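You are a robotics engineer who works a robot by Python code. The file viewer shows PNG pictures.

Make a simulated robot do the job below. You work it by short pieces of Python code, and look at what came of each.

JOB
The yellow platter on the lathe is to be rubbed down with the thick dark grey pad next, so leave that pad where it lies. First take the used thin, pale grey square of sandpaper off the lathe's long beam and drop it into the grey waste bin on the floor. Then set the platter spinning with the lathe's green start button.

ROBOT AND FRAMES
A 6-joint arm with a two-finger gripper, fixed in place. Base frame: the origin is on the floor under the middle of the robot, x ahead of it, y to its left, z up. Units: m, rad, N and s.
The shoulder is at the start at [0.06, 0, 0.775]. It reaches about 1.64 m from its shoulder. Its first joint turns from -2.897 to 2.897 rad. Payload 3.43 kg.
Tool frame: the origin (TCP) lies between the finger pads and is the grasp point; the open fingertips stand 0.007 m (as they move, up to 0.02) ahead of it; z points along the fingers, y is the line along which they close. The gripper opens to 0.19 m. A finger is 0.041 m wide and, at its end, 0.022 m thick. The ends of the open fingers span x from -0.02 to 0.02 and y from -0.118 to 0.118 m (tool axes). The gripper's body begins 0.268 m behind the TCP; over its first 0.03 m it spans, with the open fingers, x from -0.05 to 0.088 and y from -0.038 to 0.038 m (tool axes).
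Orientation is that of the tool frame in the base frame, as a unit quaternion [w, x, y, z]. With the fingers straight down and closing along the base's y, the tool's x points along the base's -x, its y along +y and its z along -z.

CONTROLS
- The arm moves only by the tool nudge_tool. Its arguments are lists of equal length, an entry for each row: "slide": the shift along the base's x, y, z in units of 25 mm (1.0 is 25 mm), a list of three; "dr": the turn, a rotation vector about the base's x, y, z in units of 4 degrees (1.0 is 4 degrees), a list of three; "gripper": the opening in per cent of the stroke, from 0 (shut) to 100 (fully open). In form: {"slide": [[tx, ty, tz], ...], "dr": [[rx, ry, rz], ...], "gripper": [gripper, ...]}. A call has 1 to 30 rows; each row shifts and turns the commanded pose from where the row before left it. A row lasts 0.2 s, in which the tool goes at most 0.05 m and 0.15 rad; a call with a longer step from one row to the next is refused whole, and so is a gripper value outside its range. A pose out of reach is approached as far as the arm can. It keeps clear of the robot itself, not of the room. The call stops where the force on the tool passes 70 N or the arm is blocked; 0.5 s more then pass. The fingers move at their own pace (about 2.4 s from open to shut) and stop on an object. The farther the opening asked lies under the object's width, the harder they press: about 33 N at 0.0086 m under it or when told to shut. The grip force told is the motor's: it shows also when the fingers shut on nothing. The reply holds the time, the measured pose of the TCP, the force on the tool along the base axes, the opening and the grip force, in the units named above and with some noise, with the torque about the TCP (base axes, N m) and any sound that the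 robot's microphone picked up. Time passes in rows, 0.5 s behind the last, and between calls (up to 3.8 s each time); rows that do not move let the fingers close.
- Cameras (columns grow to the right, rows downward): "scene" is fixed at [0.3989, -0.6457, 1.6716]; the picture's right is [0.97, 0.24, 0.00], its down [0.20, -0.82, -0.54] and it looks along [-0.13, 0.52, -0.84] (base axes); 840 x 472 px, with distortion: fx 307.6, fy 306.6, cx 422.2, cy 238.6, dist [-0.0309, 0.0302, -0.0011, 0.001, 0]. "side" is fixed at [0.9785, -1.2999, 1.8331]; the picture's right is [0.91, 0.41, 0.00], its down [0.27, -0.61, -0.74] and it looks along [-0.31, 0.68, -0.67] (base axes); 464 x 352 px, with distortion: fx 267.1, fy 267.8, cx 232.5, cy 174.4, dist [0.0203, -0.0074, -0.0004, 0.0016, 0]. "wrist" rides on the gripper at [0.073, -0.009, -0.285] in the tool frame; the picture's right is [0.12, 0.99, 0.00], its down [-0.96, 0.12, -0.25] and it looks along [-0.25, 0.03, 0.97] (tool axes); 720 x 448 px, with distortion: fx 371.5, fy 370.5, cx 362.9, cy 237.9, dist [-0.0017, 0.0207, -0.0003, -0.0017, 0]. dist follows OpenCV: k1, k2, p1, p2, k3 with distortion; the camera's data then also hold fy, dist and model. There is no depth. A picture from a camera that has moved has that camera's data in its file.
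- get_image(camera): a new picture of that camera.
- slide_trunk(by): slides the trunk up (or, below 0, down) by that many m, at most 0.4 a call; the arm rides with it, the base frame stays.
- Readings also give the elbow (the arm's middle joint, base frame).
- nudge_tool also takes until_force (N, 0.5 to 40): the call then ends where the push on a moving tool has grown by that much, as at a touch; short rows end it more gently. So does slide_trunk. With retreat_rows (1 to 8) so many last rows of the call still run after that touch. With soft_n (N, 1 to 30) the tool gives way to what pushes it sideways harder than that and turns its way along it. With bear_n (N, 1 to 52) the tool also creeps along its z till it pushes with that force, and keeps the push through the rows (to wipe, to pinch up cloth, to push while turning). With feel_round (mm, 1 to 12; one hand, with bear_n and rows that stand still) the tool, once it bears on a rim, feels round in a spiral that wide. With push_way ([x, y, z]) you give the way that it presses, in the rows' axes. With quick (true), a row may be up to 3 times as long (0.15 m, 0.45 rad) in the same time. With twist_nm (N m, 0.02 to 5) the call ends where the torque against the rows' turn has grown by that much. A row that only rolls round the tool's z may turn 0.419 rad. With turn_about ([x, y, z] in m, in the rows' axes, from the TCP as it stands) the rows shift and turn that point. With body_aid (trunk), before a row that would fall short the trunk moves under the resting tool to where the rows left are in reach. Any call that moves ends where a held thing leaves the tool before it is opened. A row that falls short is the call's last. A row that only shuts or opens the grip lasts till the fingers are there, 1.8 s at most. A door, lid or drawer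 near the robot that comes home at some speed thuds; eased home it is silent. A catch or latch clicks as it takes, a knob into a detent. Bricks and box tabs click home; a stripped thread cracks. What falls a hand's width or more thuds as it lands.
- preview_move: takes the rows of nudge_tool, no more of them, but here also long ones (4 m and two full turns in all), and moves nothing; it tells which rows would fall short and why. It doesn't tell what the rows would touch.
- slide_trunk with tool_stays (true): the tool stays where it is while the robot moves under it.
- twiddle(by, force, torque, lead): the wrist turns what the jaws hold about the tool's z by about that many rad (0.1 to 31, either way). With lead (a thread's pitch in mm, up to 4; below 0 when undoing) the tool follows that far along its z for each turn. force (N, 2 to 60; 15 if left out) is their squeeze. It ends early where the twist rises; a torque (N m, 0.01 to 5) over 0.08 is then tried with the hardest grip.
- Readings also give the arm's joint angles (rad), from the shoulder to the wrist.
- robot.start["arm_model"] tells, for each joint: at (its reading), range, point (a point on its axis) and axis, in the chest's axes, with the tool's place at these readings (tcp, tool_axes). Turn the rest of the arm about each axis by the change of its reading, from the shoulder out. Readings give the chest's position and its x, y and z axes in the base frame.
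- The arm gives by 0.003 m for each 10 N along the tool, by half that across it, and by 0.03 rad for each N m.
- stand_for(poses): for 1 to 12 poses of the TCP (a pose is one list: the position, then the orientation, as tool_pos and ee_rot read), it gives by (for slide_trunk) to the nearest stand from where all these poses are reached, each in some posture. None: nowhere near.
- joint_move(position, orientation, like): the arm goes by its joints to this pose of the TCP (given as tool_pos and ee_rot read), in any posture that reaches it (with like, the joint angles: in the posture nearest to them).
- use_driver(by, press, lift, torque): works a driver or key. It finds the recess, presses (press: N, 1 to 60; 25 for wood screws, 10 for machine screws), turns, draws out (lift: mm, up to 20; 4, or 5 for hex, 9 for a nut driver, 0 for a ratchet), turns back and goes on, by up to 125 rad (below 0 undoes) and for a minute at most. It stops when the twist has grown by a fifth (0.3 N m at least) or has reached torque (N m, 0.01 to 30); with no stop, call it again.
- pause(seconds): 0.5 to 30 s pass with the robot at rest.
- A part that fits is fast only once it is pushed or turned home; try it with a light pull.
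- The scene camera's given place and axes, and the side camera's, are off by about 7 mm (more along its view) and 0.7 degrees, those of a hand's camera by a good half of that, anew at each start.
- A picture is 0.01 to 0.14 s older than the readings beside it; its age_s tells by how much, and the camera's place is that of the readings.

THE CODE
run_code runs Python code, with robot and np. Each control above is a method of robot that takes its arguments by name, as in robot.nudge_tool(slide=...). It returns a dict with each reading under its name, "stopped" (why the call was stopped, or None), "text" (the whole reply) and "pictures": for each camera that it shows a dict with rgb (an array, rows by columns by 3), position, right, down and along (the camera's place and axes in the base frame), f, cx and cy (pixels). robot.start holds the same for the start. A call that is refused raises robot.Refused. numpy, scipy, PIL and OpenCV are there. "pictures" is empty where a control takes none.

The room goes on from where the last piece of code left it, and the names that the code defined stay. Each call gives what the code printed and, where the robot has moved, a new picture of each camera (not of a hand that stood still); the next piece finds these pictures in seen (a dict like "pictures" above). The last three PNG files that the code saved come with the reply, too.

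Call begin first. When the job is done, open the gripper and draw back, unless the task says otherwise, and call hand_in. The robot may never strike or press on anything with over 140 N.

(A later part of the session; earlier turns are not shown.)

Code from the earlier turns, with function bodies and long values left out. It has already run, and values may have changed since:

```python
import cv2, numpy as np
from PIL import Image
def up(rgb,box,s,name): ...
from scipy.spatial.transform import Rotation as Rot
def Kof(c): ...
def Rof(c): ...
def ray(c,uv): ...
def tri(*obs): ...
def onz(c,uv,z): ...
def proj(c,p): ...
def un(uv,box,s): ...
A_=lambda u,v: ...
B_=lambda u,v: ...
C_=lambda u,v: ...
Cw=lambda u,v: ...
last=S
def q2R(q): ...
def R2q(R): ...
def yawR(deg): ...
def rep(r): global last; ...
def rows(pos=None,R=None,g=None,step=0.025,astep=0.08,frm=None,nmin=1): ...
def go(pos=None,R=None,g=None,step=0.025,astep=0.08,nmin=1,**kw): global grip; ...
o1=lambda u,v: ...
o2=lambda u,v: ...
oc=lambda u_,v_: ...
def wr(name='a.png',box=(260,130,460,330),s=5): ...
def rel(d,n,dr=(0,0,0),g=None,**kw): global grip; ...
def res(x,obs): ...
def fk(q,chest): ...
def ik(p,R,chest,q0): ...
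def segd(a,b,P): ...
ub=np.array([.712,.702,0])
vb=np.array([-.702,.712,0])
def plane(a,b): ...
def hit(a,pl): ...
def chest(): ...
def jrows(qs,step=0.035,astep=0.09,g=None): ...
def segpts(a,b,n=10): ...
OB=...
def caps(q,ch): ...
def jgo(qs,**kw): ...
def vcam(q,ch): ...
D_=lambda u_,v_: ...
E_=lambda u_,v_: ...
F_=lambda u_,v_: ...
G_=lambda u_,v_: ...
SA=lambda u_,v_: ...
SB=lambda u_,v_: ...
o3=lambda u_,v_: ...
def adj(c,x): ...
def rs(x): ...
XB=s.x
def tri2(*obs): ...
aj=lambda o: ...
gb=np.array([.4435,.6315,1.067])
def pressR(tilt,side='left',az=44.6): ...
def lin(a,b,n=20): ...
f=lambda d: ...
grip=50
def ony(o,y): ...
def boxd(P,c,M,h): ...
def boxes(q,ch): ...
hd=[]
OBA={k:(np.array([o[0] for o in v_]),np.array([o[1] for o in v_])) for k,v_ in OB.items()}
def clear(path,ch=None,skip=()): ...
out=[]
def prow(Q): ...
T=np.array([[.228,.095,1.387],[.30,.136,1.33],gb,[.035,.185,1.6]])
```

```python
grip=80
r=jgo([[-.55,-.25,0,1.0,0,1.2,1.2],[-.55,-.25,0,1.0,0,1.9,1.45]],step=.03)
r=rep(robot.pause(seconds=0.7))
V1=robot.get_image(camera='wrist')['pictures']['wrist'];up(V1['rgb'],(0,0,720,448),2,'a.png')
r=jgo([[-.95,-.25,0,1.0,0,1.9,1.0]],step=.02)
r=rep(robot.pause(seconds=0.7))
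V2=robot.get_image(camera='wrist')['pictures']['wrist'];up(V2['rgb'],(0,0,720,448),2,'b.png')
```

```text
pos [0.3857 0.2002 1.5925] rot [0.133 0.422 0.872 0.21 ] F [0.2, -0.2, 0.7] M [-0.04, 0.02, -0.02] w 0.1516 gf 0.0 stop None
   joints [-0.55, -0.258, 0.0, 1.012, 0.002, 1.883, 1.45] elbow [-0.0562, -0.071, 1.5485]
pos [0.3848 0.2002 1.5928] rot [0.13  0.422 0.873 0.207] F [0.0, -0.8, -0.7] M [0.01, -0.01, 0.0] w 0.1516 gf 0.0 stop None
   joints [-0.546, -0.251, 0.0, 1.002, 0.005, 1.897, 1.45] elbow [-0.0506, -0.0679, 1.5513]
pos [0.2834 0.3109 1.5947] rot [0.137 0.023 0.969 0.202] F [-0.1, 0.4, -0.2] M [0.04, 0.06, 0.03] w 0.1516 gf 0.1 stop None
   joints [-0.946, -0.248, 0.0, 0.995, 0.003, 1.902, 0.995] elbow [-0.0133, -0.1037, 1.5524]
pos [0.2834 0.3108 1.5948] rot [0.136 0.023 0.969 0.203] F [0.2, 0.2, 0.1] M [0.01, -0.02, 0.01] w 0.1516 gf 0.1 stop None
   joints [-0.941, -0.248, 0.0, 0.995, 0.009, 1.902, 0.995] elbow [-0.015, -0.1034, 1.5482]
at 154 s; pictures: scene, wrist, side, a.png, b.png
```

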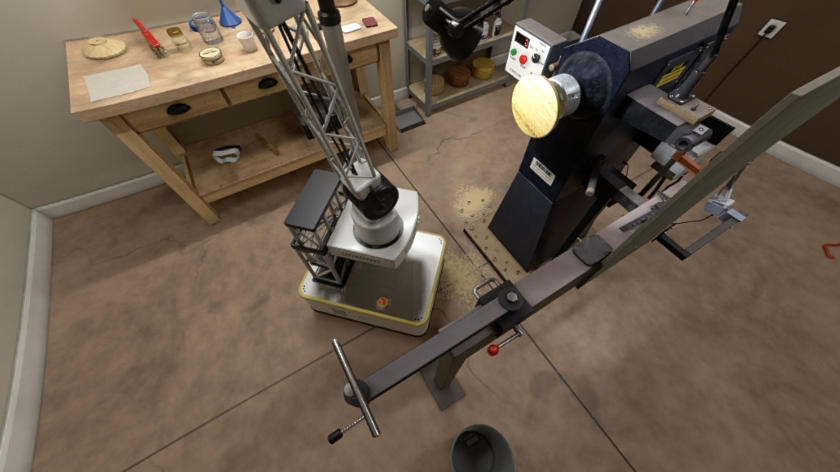

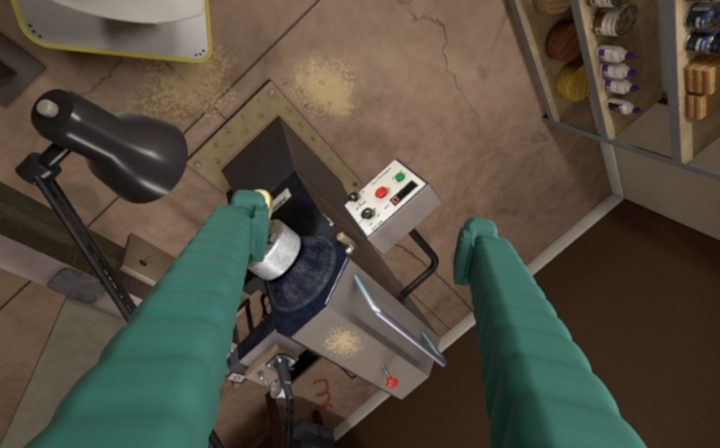

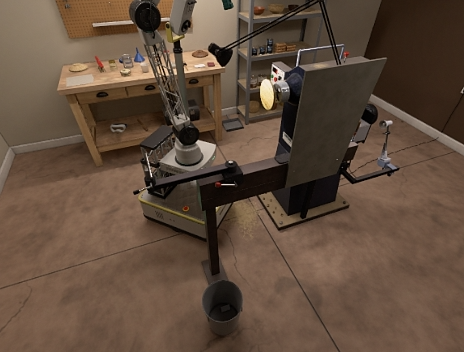

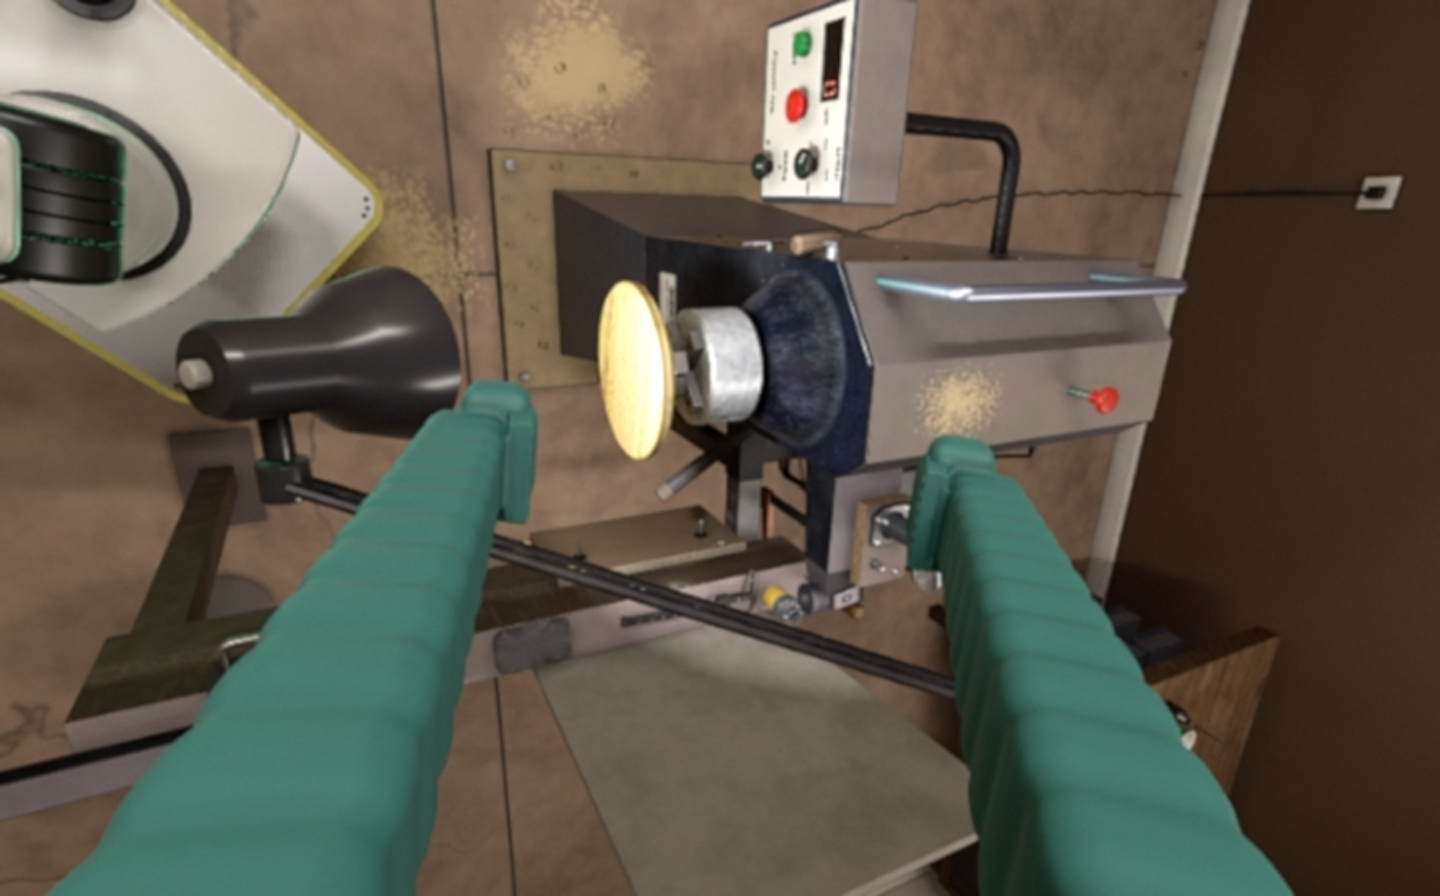

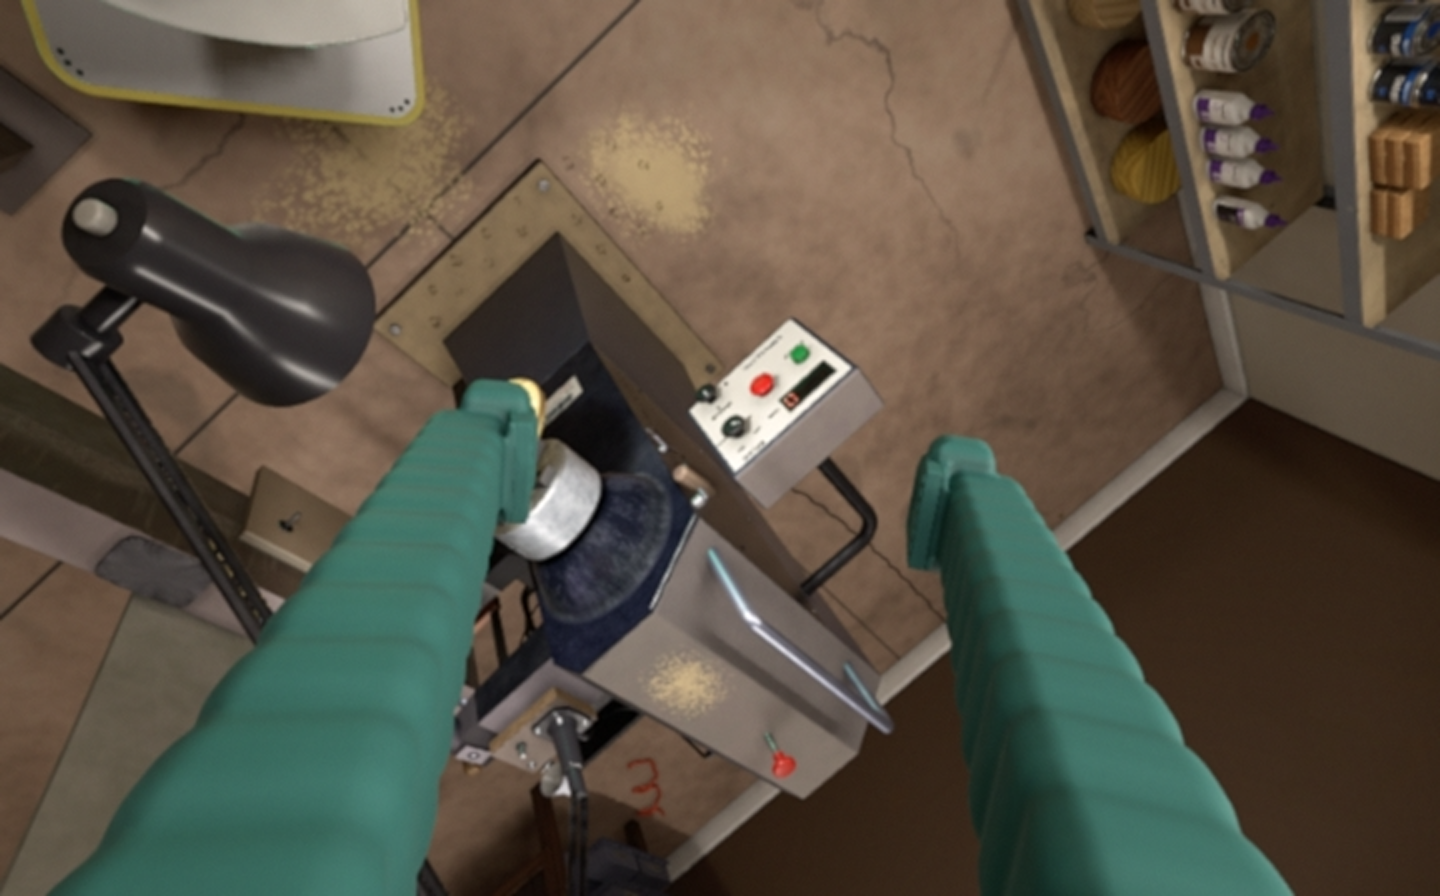

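```python
v1=lambda u_,v_:(V1,un((u_,v_),(0,0),2));v2=lambda u_,v_:(V2,un((u_,v_),(0,0),2))
print('switch',tri2(v1(194,374),v2(92,216),SB(108,32)))
print('joint',tri2(v1(284,481),v2(72,340),SB(222,112),SA(297,264)))
print('green',tri2(v1(801,44),v2(799,353),SB(455,208),SA(561,381)))
print('red',tri2(v1(795,104),v2(762,385),SB(492,238),SA(577,397)))
print('knob',tri2(v1(805,163),v2(736,426),SB(543,232)))
TL=tri2(v1(857,-3),v2(857,369),SB(465,95));TR=tri2(v1(844,202),v2(733,473),SB(605,183));BL=tri2(v1(768,28),v2(792,318),SB(421,280));BR=tri2(v1(761,200),v2(688,412))
print(TL,TR,BL,BR,sep='\n')
n=np.cross(TR[0]-TL[0],BL[0]-TL[0]);print(n/np.linalg.norm(n))
print('platter',tri2(v1(630,370),A_(345,318),B_(513,330)))
# draw the model lamp on the views
def overlay(c,name,keys,s=2):
    im=cv2.resize(np.ascontiguousarray(c['rgb']),None,fx=s,fy=s,interpolation=cv2.INTER_CUBIC);c2=adj(c,XB)
    for k in keys:
        for p,rad in zip(*OBA[k]):
            z=(p-c2['position'])@c2['along']
            if z<.1: continue
            uv=proj(c2,p)[0]*s
            if np.abs(uv).max()<3000: cv2.circle(im,(int(uv[0]),int(uv[1])),int(rad/z*c['f']*s),(255,255,0),1)
    Image.fromarray(im).save(name)
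overlay(V1,'a.png',['lamp','lamparm']);overlay(V2,'b.png',['lamp','lamparm'])
```

```text
switch (array([0.235 , 0.0732, 1.3952]), [0.0021, 0.003, 0.005])
joint (array([0.3019, 0.0455, 1.377 ]), [0.0016, 0.002, 0.0047, 0.0016])
green (array([0.4443, 0.6358, 1.0664]), [0.0004, 0.0034, 0.0025, 0.0017])
red (array([0.4837, 0.5924, 1.0656]), [0.0005, 0.0052, 0.0029, 0.0024])
knob (array([0.5242, 0.5502, 1.0967]), [0.0015, 0.0037, 0.0033])
(array([0.4311, 0.666 , 1.1482]), [0.0028, 0.0051, 0.0035])
(array([0.56  , 0.532 , 1.1507]), [0.0034, 0.0003, 0.0037])
(array([0.4307, 0.6656, 0.9775]), [0.0023, 0.0042, 0.0025])
(array([0.5539, 0.525 , 0.9998]), [0.0022, 0.0022])
[ 0.7207  0.6933 -0.0036]
platter (array([0.5293, 0.2512, 1.1027]), [0.0013, 0.0032, 0.0032])
at 154 s; pictures: a.png, b.png
```

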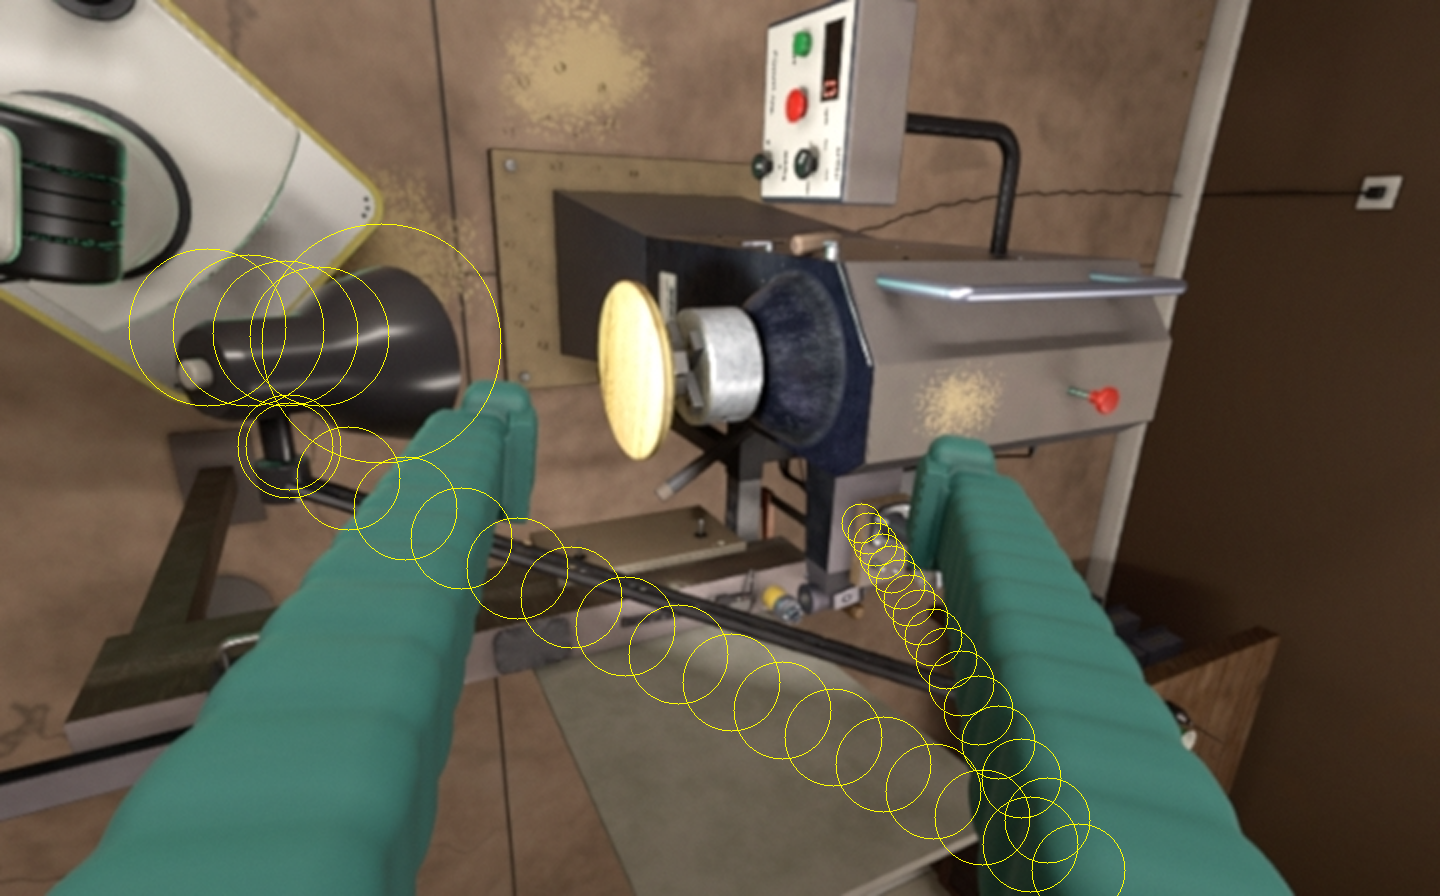

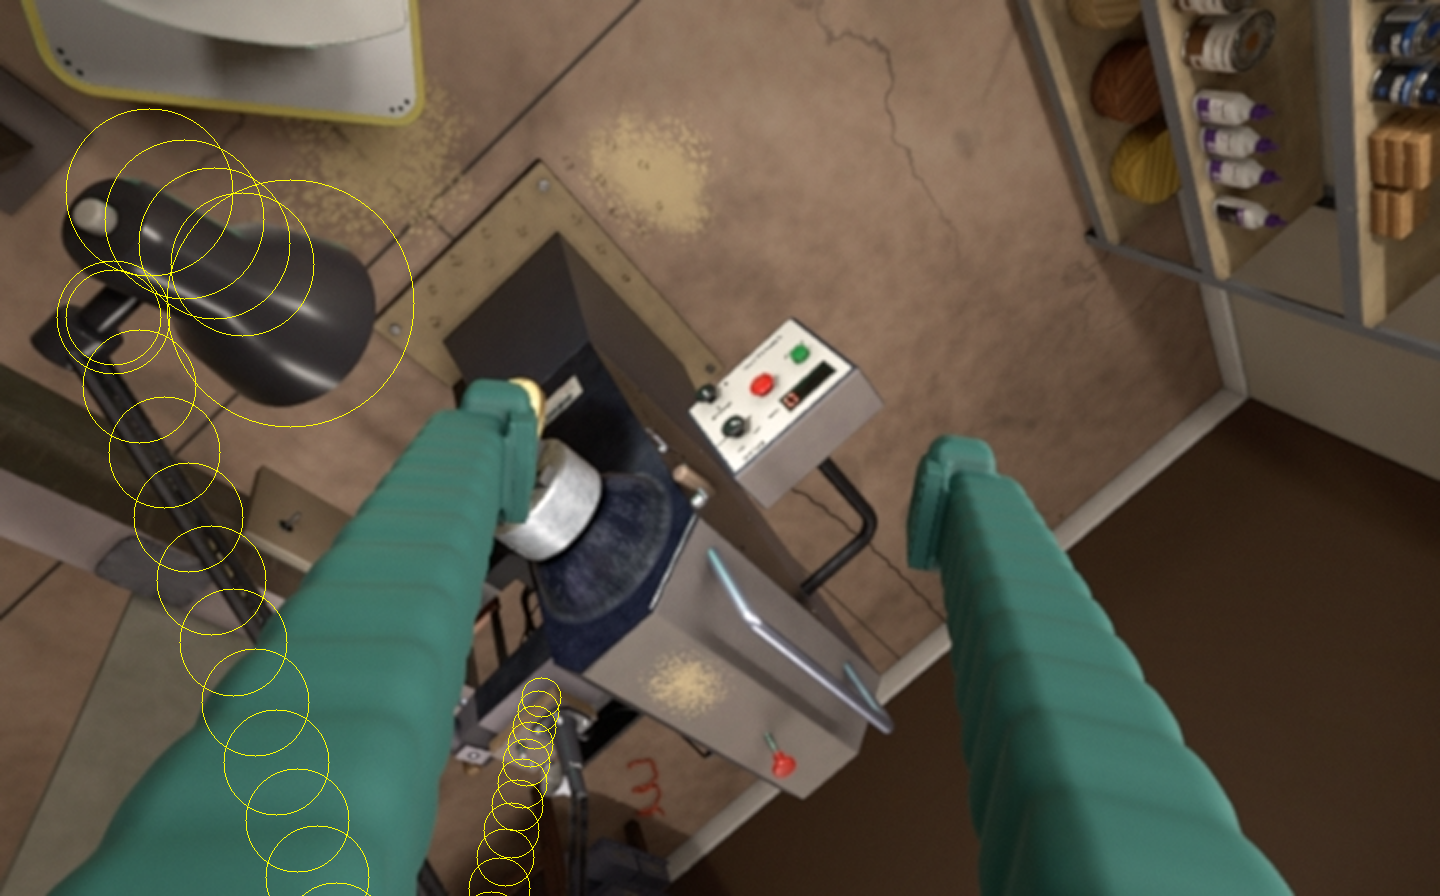

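```python
b0=tri2(v1(205,371),v2(104,228),SB(122,40))[0];b1=tri2(v1(385,352),v2(285,315),SB(255,128),SA(332,285))
print(b0,b1);b1=b1[0];la=(b1-b0)/np.linalg.norm(b1-b0);e1=np.cross(la,[0,0,1]);e1/=np.linalg.norm(e1);e2=np.cross(la,e1)
L=np.linalg.norm(b1-b0);lam=[]
for s_,rad in [(0,.026),(.025,.027),(.05,.028),(L-.035,.042),(L-.015,.052),(L+.008,.057)]:
    for t in np.arange(0,6.28,.52): lam.append((b0+la*s_+(rad-.008)*(np.cos(t)*e1+np.sin(t)*e2),.01))
lam+=[(b0-la*.008,.012),(np.array([.302,.045,1.377]),.022)]
OB['lamp']=lam
gb=np.array([.4443,.6358,1.0664]);nb=np.array([.7207,.6933,0])
OBA={k:(np.array([o[0] for o in v_]),np.array([o[1] for o in v_])) for k,v_ in OB.items()}
overlay(V1,'a.png',['lamp']);overlay(V2,'b.png',['lamp'])
out=[]
for cz in (.8545,.81,.77,.73,.69,.65):
  for tilt in (0,10,20,30,40,50):
    for az in (50,55,60,65,70):
        ch=np.array([0,0,cz]);R=pressR(tilt,'up',az)
        q=ik(gb-nb*.015,R,ch,[-1.1,-.2,0,2.3,0,-.5,0]);q2=ik(gb-nb*.04-R.apply([0,0,.03]),R,ch,q)
        if max(q[3],q2[3])>2.53: continue
        c=clear([q,q2],ch,skip=('panel','board','rest','headstock'))
        out.append((min(c['lamp'][0],c['head'][0]+.01),cz,tilt,az,q.round(2),{k:x for k,x in c.items() if x[0]<.1}))
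out.sort(key=lambda o:-o[0])
for o in out[:30]: print(o)
```

```text
[0.2401 0.0759 1.3915] (array([0.3045, 0.1325, 1.3316]), [0.0009, 0.0016, 0.001, 0.0016])
(0.067, 0.65, 0, 70, array([-0.79, -0.2 , -0.  ,  2.46, -0.63, -0.79,  3.61]), {'lamp': (0.067, 'fore'), 'platter': (0.069, 'hand'), 'head': (0.06, 'fore')})
(0.054, 0.69, 10, 60, array([-1.01, -0.25, -0.  ,  2.42, -0.08, -0.42, -3.07]), {'lamp': (0.062, 'fore'), 'head': (0.044, 'fore')})
(0.054, 0.65, 10, 65, array([-0.9 , -0.28, -0.  ,  2.35, -0.63, -0.39,  3.69]), {'lamp': (0.054, 'fore'), 'platter': (0.094, 'hand'), 'head': (0.051, 'fore')})
(0.052000000000000005, 0.65, 10, 60, array([-1.01, -0.28, -0.  ,  2.36, -0.1 , -0.33, -3.05]), {'lamp': (0.071, 'fore'), 'head': (0.042, 'fore')})
(0.044000000000000004, 0.69, 10, 55, array([-1.12, -0.25, -0.  ,  2.42,  0.38, -0.45, -3.46]), {'lamp': (0.078, 'fore'), 'head': (0.034, 'fore')})
(0.043, 0.69, 10, 65, array([-0.9 , -0.24, -0.  ,  2.41, -0.52, -0.47,  3.57]), {'lamp': (0.043, 'fore'), 'lamparm': (0.096, 'fore'), 'platter': (0.094, 'hand'), 'head': (0.052, 'fore')})
(0.041, 0.65, 20, 60, array([-1.02, -0.29,  0.  ,  2.22, -1.41, -0.03, -1.74]), {'lamp': (0.041, 'fore'), 'head': (0.032, 'fore')})
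(0.04, 0.77, 20, 55, array([-1.12, -0.21, -0.  ,  2.41, -2.65,  0.31, -0.42]), {'lamp': (0.05, 'fore'), 'head': (0.03, 'fore')})
(0.04, 0.65, 10, 55, array([-1.12, -0.28,  0.  ,  2.35,  0.47, -0.36, -3.56]), {'lamp': (0.087, 'fore'), 'head': (0.03, 'fore')})
(0.039, 0.81, 20, 55, array([-1.12, -0.17,  0.  ,  2.47,  0.38, -0.41, -3.44]), {'lamp': (0.05, 'fore'), 'head': (0.029, 'fore')})
(0.038, 0.73, 20, 55, array([-1.12, -0.24,  0.  ,  2.35, -2.46,  0.23, -0.62]), {'lamp': (0.055, 'fore'), 'head': (0.028, 'fore')})
(0.038, 0.65, 10, 70, array([-0.8 , -0.26, -0.  ,  2.34, -0.95, -0.52,  3.95]), {'lamp': (0.038, 'fore'), 'lamparm': (0.096, 'fore'), 'platter': (0.069, 'hand'), 'head': (0.058, 'fore')})
(0.037, 0.69, 20, 60, array([-1.02, -0.27,  0.  ,  2.29, -6.6 , -0.1 ,  3.45]), {'lamp': (0.037, 'fore'), 'lamparm': (0.094, 'fore'), 'head': (0.037, 'fore')})
(0.036, 0.8545, 40, 60, array([-1.02, -0.14, -0.  ,  2.26, -3.  , -0.15, -0.15]), {'lamp': (0.046, 'fore'), 'lamparm': (0.097, 'fore'), 'head': (0.026, 'fore')})
(0.036, 0.8545, 50, 70, array([-0.93, -0.09,  0.  ,  2.11,  3.56, -0.48, -0.6 ]), {'lamp': (0.061, 'fore'), 'head': (0.026, 'fore')})
(0.036, 0.69, 20, 55, array([-1.12, -0.27,  0.  ,  2.28, -2.12,  0.17, -0.96]), {'lamp': (0.058, 'fore'), 'head': (0.026, 'fore')})
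(0.035, 0.81, 30, 55, array([-1.1 , -0.19,  0.  ,  2.34, -1.96,  0.13, -1.11]), {'lamp': (0.048, 'fore'), 'head': (0.025, 'fore')})
(0.035, 0.81, 50, 70, array([-0.93, -0.11,  0.  ,  2.03,  3.5 , -0.57, -0.54]), {'lamp': (0.045, 'fore'), 'lamparm': (0.092, 'fore'), 'head': (0.025, 'fore')})
(0.034, 0.8545, 30, 55, array([-1.1 , -0.15, -0.  ,  2.4 , -2.47,  0.2 , -0.59]), {'lamp': (0.05, 'fore'), 'head': (0.024, 'fore')})
(0.034, 0.81, 40, 60, array([-1.02, -0.17,  0.  ,  2.19, -3.06, -0.24, -0.1 ]), {'lamp': (0.039, 'fore'), 'lamparm': (0.092, 'fore'), 'head': (0.024, 'fore')})
(0.034, 0.73, 20, 60, array([-1.02, -0.25,  0.  ,  2.35, -3.3 ,  0.19,  0.15]), {'lamp': (0.034, 'fore'), 'lamparm': (0.089, 'fore'), 'head': (0.039, 'fore')})
(0.033, 0.77, 30, 55, array([-1.1 , -0.21,  0.  ,  2.27, -4.39, -0.13,  1.32]), {'lamp': (0.048, 'fore'), 'head': (0.023, 'fore')})
(0.033, 0.77, 50, 70, array([-0.93, -0.12, -0.  ,  1.97,  3.46, -0.64, -0.49]), {'lamp': (0.033, 'fore'), 'lamparm': (0.083, 'fore'), 'head': (0.024, 'fore')})
(0.033, 0.73, 10, 65, array([-0.9 , -0.21, -0.  ,  2.48, -0.43, -0.56,  3.47]), {'lamp': (0.033, 'fore'), 'lamparm': (0.082, 'fore'), 'platter': (0.094, 'hand'), 'head': (0.052, 'fore')})
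(0.032, 0.8545, 50, 65, array([-0.97, -0.09, -0.  ,  2.11,  3.38, -0.44, -0.34]), {'lamp': (0.067, 'fore'), 'head': (0.022, 'fore')})
(0.032, 0.77, 20, 60, array([-1.02, -0.21, -0.  ,  2.41, -0.11, -0.28, -3.05]), {'lamp': (0.032, 'fore'), 'lamparm': (0.085, 'fore'), 'head': (0.04, 'fore')})
(0.032, 0.77, 40, 60, array([-1.02, -0.19, -0.  ,  2.13, -3.08, -0.33, -0.08]), {'lamp': (0.035, 'fore'), 'lamparm': (0.088, 'fore'), 'head': (0.022, 'fore')})
(0.032, 0.73, 10, 50, array([-1.23, -0.19, -0.  ,  2.47,  0.64, -0.62, -3.62]), {'lamp': (0.072, 'fore'), 'mast': (0.087, 'fore'), 'head': (0.022, 'fore')})
(0.032, 0.65, 0, 50, array([-1.24, -0.21, -0.  ,  2.46,  0.54, -0.76, -3.56]), {'mast': (0.086, 'fore'), 'head': (0.022, 'fore')})
(0.031, 0.8545, 30, 60, array([-1.02, -0.15,  0.  ,  2.4 , -3.3 ,  0.16,  0.14]), {'lamp': (0.031, 'fore'), 'lamparm': (0.087, 'fore'), 'head': (0.033, 'fore')})
at 154 s; pictures: a.png, b.png
```

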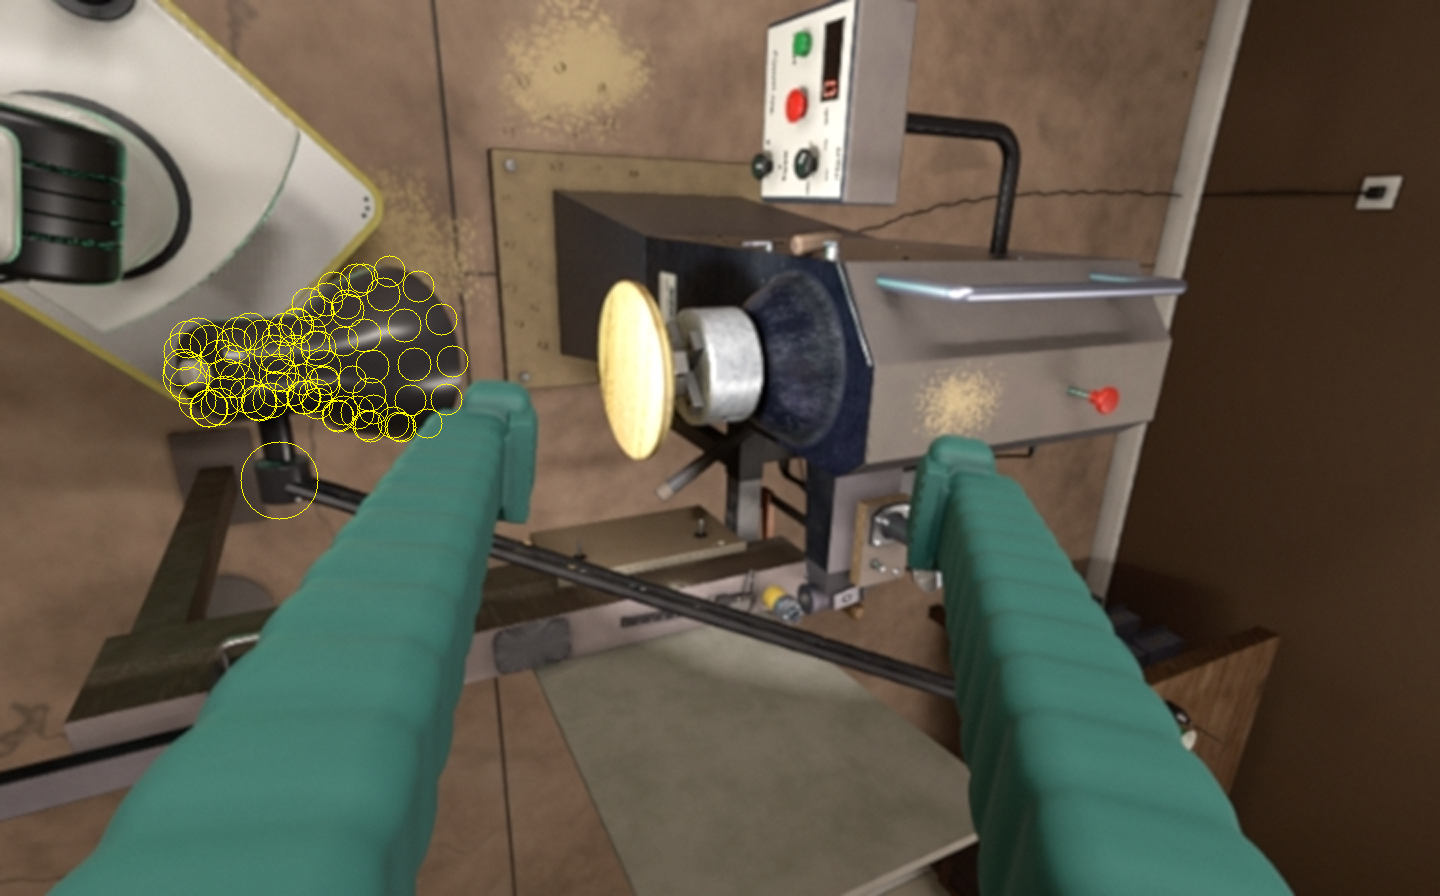

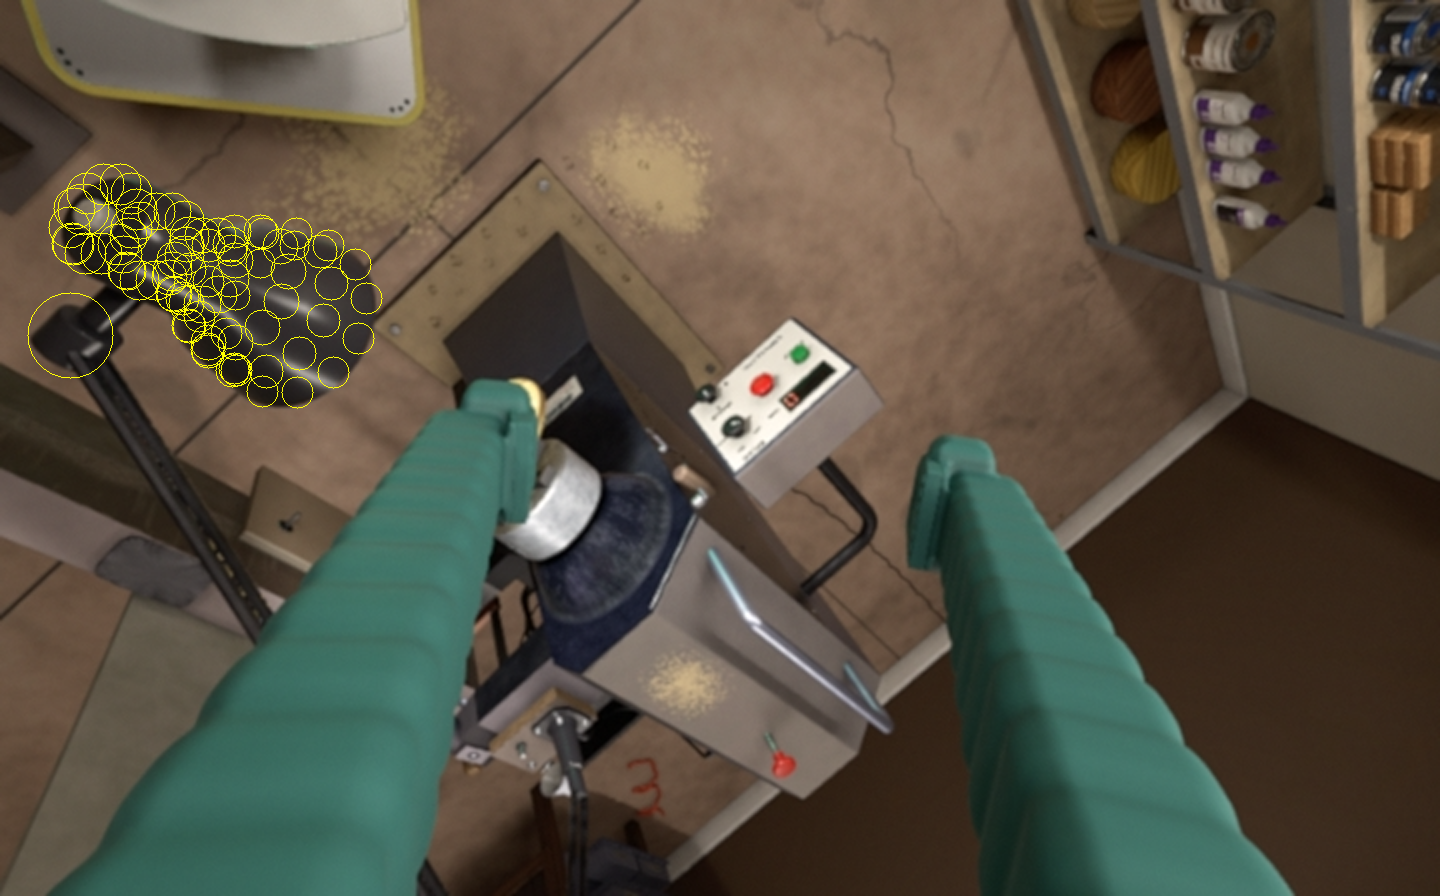

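```python
OB['panel']=[(gb-vb*a+[0,0,z]+nb*d_,.02) for a in np.arange(-.02,.16,.03) for z in np.arange(-.075,.08,.025) for d_ in (.02,.06)]
OBA={k:(np.array([o[0] for o in v_]),np.array([o[1] for o in v_])) for k,v_ in OB.items()}
ch69=np.array([0,0,.68]);Rp=pressR(8,'down',55)
qp=ik(gb-nb*.015,Rp,ch69,[-1.1,-.2,0,2.3,0.3,-.5,-.3]);qv=ik(gb-Rp.apply([0,0,.10]),Rp,ch69,qp)
print(qp,f(clear([qp],ch69)));print(qv,f(clear([qv],ch69)))
for q2 in (-.25,-.35,-.45):
    print('q2',q2)
    for q4 in np.arange(1.5,2.56,.1):
        best=[]
        for az in range(40,72,2):
            c=clear([[-np.radians(az),q2,0,q4,0,-.55,0]],skip=('board','rest'))
            best.append((min(c['lamp'][0],c['head'][0]+.012,c['panel'][0],c['headstock'][0]),az,c['lamp'][0],c['head'][0],c['panel'][0]))
        print('  ',round(q4,2),max(best))
```

```text
[-1.1257 -0.2483 -0.      2.4269  0.3528 -0.4921 -0.2906] {'lamp': (0.084, 'fore'), 'lamparm': (0.124, 'fore'), 'platter': (0.143, 'hand'), 'mast': (0.114, 'fore'), 'head': (0.034, 'fore'), 'panel': (-0.011, 'fingers'), 'headstock': (0.058, 'fingers')}
[-1.1725 -0.4007  0.      2.489   0.528  -0.4271 -0.4581] {'lamp': (0.116, 'fore'), 'platter': (0.141, 'fingers'), 'mast': (0.105, 'fore'), 'head': (0.047, 'fore'), 'panel': (0.07, 'fingers'), 'headstock': (0.059, 'fingers')}
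q2 -0.25
   1.5 (0.074, 40, 0.228, 0.062, 0.656)
   1.6 (0.065, 40, 0.201, 0.053, 0.596)
   1.7 (0.061, 40, 0.172, 0.049, 0.532)
   1.8 (0.061, 40, 0.141, 0.049, 0.47)
   1.9 (0.061, 40, 0.109, 0.049, 0.411)
   2.0 (0.062, 40, 0.075, 0.05, 0.356)
   2.1 (0.054000000000000006, 48, 0.055, 0.042, 0.298)
   2.2 (0.046, 56, 0.049, 0.034, 0.268)
   2.3 (0.045, 60, 0.045, 0.034, 0.202)
   2.4 (0.045, 64, 0.05, 0.033, 0.116)
   2.5 (0.049, 66, 0.055, 0.037, 0.052)
q2 -0.35
   1.5 (0.095, 40, 0.266, 0.083, 0.685)
   1.6 (0.077, 40, 0.235, 0.065, 0.673)
   1.7 (0.064, 40, 0.2, 0.052, 0.609)
   1.8 (0.061, 40, 0.164, 0.049, 0.547)
   1.9 (0.061, 40, 0.126, 0.049, 0.488)
   2.0 (0.062, 40, 0.087, 0.05, 0.431)
   2.1 (0.056, 46, 0.056, 0.047, 0.374)
   2.2 (0.048, 56, 0.048, 0.036, 0.338)
   2.3 (0.046, 62, 0.048, 0.034, 0.281)
   2.4 (0.049, 64, 0.049, 0.04, 0.196)
   2.5 (0.055, 66, 0.055, 0.046, 0.126)
q2 -0.45
   1.5 (0.125, 42, 0.307, 0.113, 0.687)
   1.6 (0.09999999999999999, 40, 0.273, 0.088, 0.686)
   1.7 (0.076, 40, 0.234, 0.064, 0.686)
   1.8 (0.062, 40, 0.192, 0.05, 0.623)
   1.9 (0.061, 40, 0.149, 0.049, 0.563)
   2.0 (0.061, 40, 0.105, 0.049, 0.506)
   2.1 (0.062, 44, 0.064, 0.05, 0.449)
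   2.2 (0.05, 56, 0.051, 0.038, 0.408)
   2.3 (0.047, 62, 0.047, 0.038, 0.36)
   2.4 (0.053000000000000005, 66, 0.055, 0.041, 0.279)
   2.5 (0.06, 68, 0.06, 0.049, 0.208)
at 154 s; pictures: none, as the robot has not moved
```

```python
grip=45
qs=[[-.87,-.28,0,1.1,0,1.0,0.3],[-.85,-.33,0,1.55,0,0.35,0]]
a,path=jrows(qs);print(len(path),f(clear(path)))
r=jgo(qs,step=.03)
qn=np.array([-.85,-.35,0,1.65,0,-.5,0])
print(f(clear(lin(last['joint angles'],qn))))
pts,R=fk(qn,chest());print(pts[-1])
try:
    r=rep(robot.joint_move(position=pts[-1].tolist(),orientation=R2q(R),like=qn.tolist()))
except robot.Refused as e: print('refused',e)
```

```text
19 {'mast': (0.143, 'upper'), 'head': (0.06, 'fore')}
pos [0.5174 0.5209 1.7582] rot [ 0.648 -0.291  0.641  0.291] F [0.1, -0.2, -0.1] M [-0.02, 0.0, 0.01] w 0.0851 gf 0.0 stop None
   joints [-0.852, -0.335, 0.0, 1.562, -0.009, 0.339, 0.005] elbow [-0.0667, -0.1409, 1.541]
{'mast': (0.145, 'upper'), 'head': (0.045, 'fore')}
[0.4438 0.4363 2.0078]
pos [0.4443 0.4378 2.0066] rot [ 0.838 -0.161  0.357  0.381] F [-0.2, -0.6, -0.3] M [0.01, 0.0, -0.02] w 0.0851 gf 0.1 stop None
   joints [-0.848, -0.351, 0.0, 1.648, -0.003, -0.492, 0.009] elbow [-0.0724, -0.1485, 1.5355]
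at 160 s; pictures: scene, wrist, side
```

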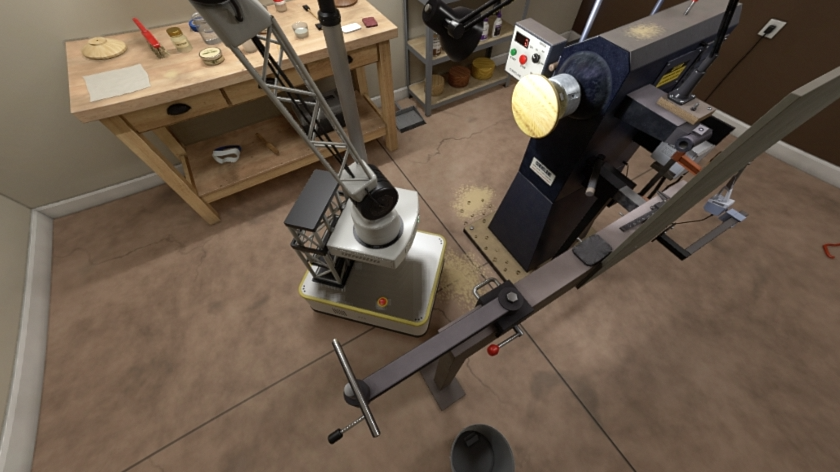

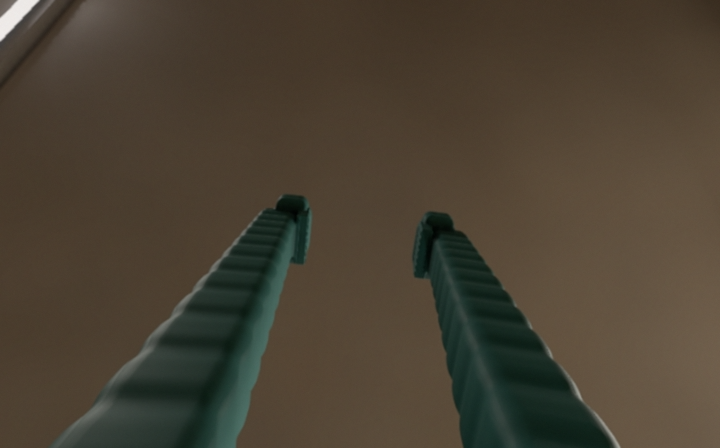

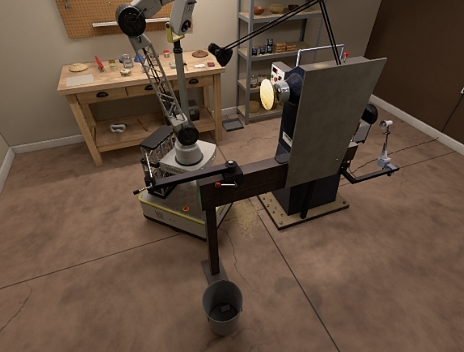

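```python
route=[[-np.radians(a_),q2,0,q4,0,-.5,0] for a_,q2,q4 in [(48,-.36,2.0),(51,-.37,2.1),(56,-.38,2.2),(61,-.39,2.3),(65,-.40,2.4),(66,-.41,2.46)]]
a,path=jrows(route,step=.03);print(len(path),f(clear(path)))
print(robot.preview_move(**{k:v[:30] for k,v in a.items()})['text'])
r=jgo(route[:3],step=.02)
r=rep(robot.pause(seconds=0.5));print(r['chest position'],f(clear([r['joint angles']])))
def look():
    Pn=robot.get_image(camera='scene')['pictures']['scene'];up(Pn['rgb'],(280,0,600,180),4,'a.png')
    Pd=robot.get_image(camera='side')['pictures']['side'];up(Pd['rgb'],(140,0,320,140),6,'b.png')
look()
```

```text
29 {'lamp': (0.045, 'fore'), 'lamparm': (0.097, 'fore'), 'mast': (0.108, 'fore'), 'head': (0.033, 'fore')}
every row is in reach
pos [0.4463 0.5738 1.5516] rot [ 0.7   -0.287  0.539  0.37 ] F [-0.4, 0.2, -0.3] M [-0.03, 0.01, 0.02] w 0.0851 gf 0.0 stop None
   joints [-0.979, -0.379, 0.0, 2.204, 0.005, -0.511, -0.009] elbow [-0.0628, -0.1812, 1.5274]
pos [0.4461 0.5742 1.5516] rot [ 0.699 -0.288  0.54   0.37 ] F [0.0, 0.6, 0.0] M [-0.03, 0.01, -0.01] w 0.0851 gf 0.0 stop None
   joints [-0.979, -0.379, 0.0, 2.204, 0.005, -0.51, -0.007] elbow [-0.0628, -0.1812, 1.5274]
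[0.0005, 0.0001, 0.8545] {'lamp': (0.048, 'fore'), 'lamparm': (0.098, 'fore'), 'mast': (0.142, 'upper'), 'head': (0.037, 'fore')}
at 167 s; pictures: scene, wrist, side, a.png, b.png
```

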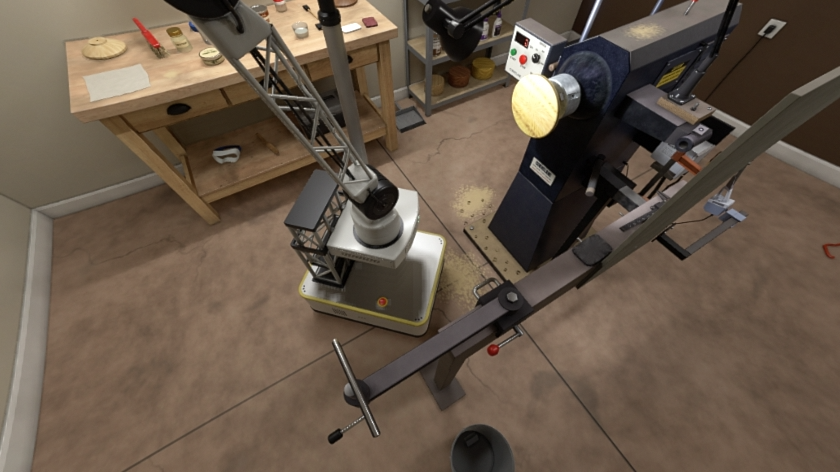

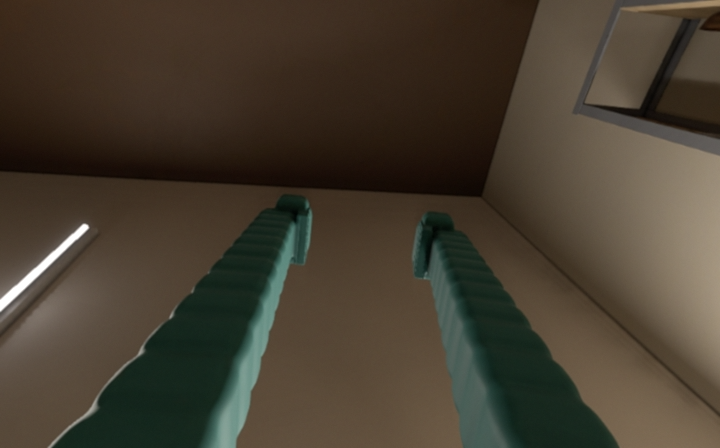

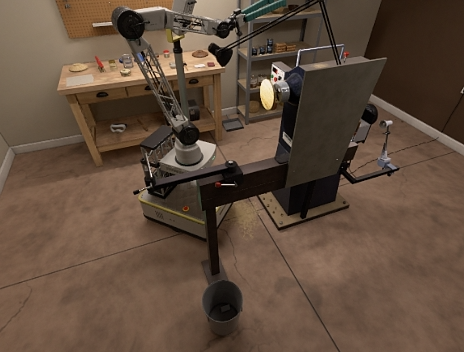

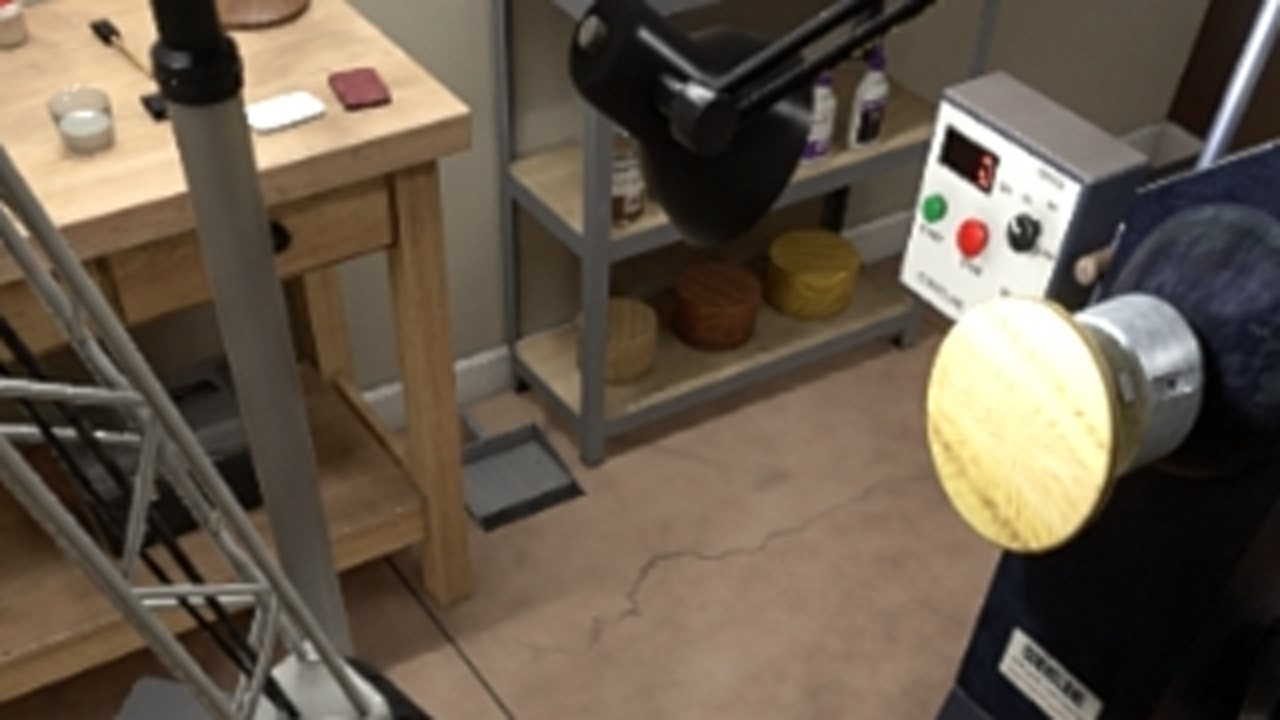

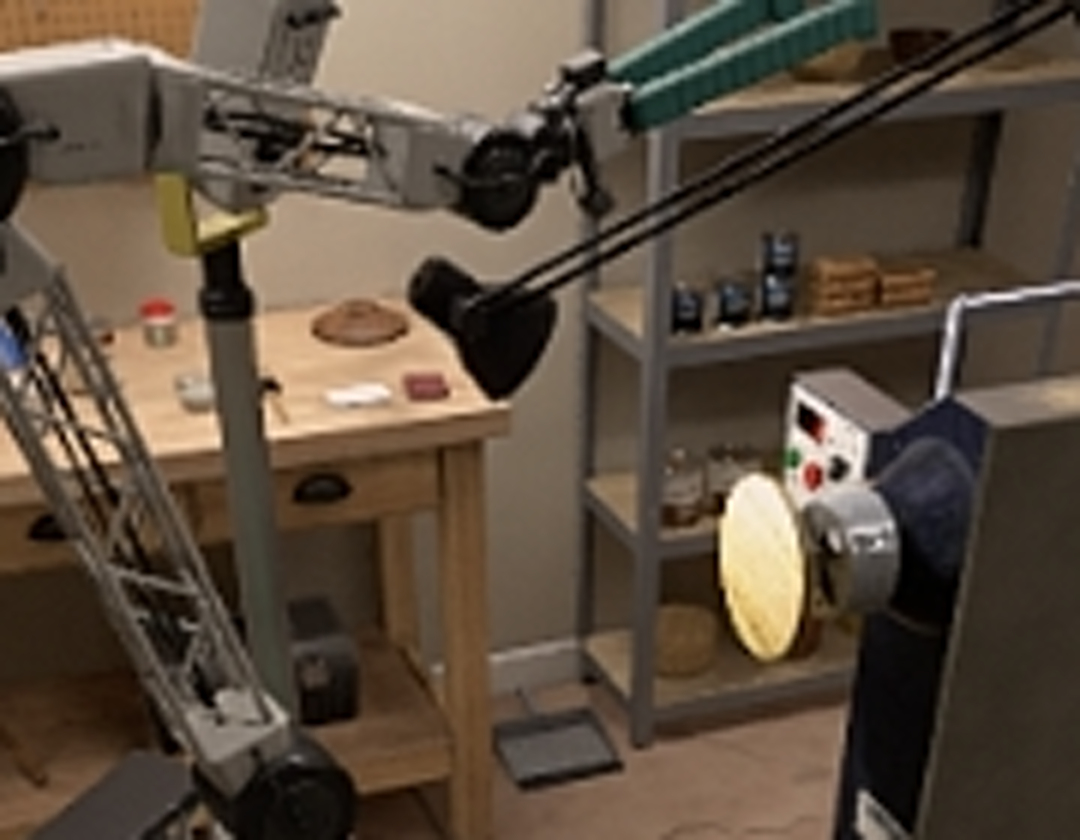

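```python
r=jgo(route[3:],step=.012)
r=rep(robot.pause(seconds=0.5));print(r['chest position'],f(clear([r['joint angles']])))
for cz in (.82,.78,.74,.70,.68): print(cz,f(clear([r['joint angles']],np.array([0,0,cz]))))
look()
```

```text
pos [0.3263 0.5965 1.3381] rot [ 0.602 -0.379  0.586  0.387] F [1.1, -0.5, 0.3] M [-0.01, -0.01, 0.01] w 0.0851 gf 0.2 stop None
   joints [-1.157, -0.412, 0.0, 2.461, 0.019, -0.503, -0.019] elbow [-0.0374, -0.2174, 1.5218]
pos [0.3264 0.5967 1.3378] rot [ 0.601 -0.381  0.586  0.388] F [0.5, -0.4, -0.8] M [0.01, -0.01, 0.02] w 0.0851 gf 0.0 stop None
   joints [-1.155, -0.412, 0.0, 2.459, 0.014, -0.499, -0.016] elbow [-0.0376, -0.2177, 1.5237]
[0.0005, 0.0001, 0.8545] {'lamp': (0.054, 'wrist'), 'lamparm': (0.108, 'fore'), 'mast': (0.108, 'fore'), 'head': (0.045, 'fore')}
0.82 {'lamp': (0.057, 'fore'), 'lamparm': (0.108, 'fore'), 'mast': (0.107, 'fore'), 'head': (0.045, 'fore'), 'headstock': (0.149, 'fingers')}
0.78 {'lamp': (0.065, 'wrist'), 'lamparm': (0.112, 'fore'), 'mast': (0.107, 'fore'), 'head': (0.045, 'fore'), 'panel': (0.124, 'fingers'), 'headstock': (0.136, 'fingers')}
0.74 {'lamp': (0.079, 'fore'), 'lamparm': (0.124, 'fore'), 'mast': (0.107, 'fore'), 'head': (0.045, 'fore'), 'panel': (0.099, 'fingers'), 'headstock': (0.132, 'fingers')}
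0.7 {'lamp': (0.097, 'fore'), 'lamparm': (0.141, 'fore'), 'mast': (0.107, 'fore'), 'head': (0.045, 'fore'), 'panel': (0.082, 'fingers'), 'headstock': (0.132, 'fingers')}
0.68 {'lamp': (0.107, 'fore'), 'mast': (0.107, 'fore'), 'head': (0.045, 'fore'), 'panel': (0.079, 'fingers'), 'headstock': (0.132, 'fingers')}
at 172 s; pictures: scene, wrist, side, a.png, b.png
```

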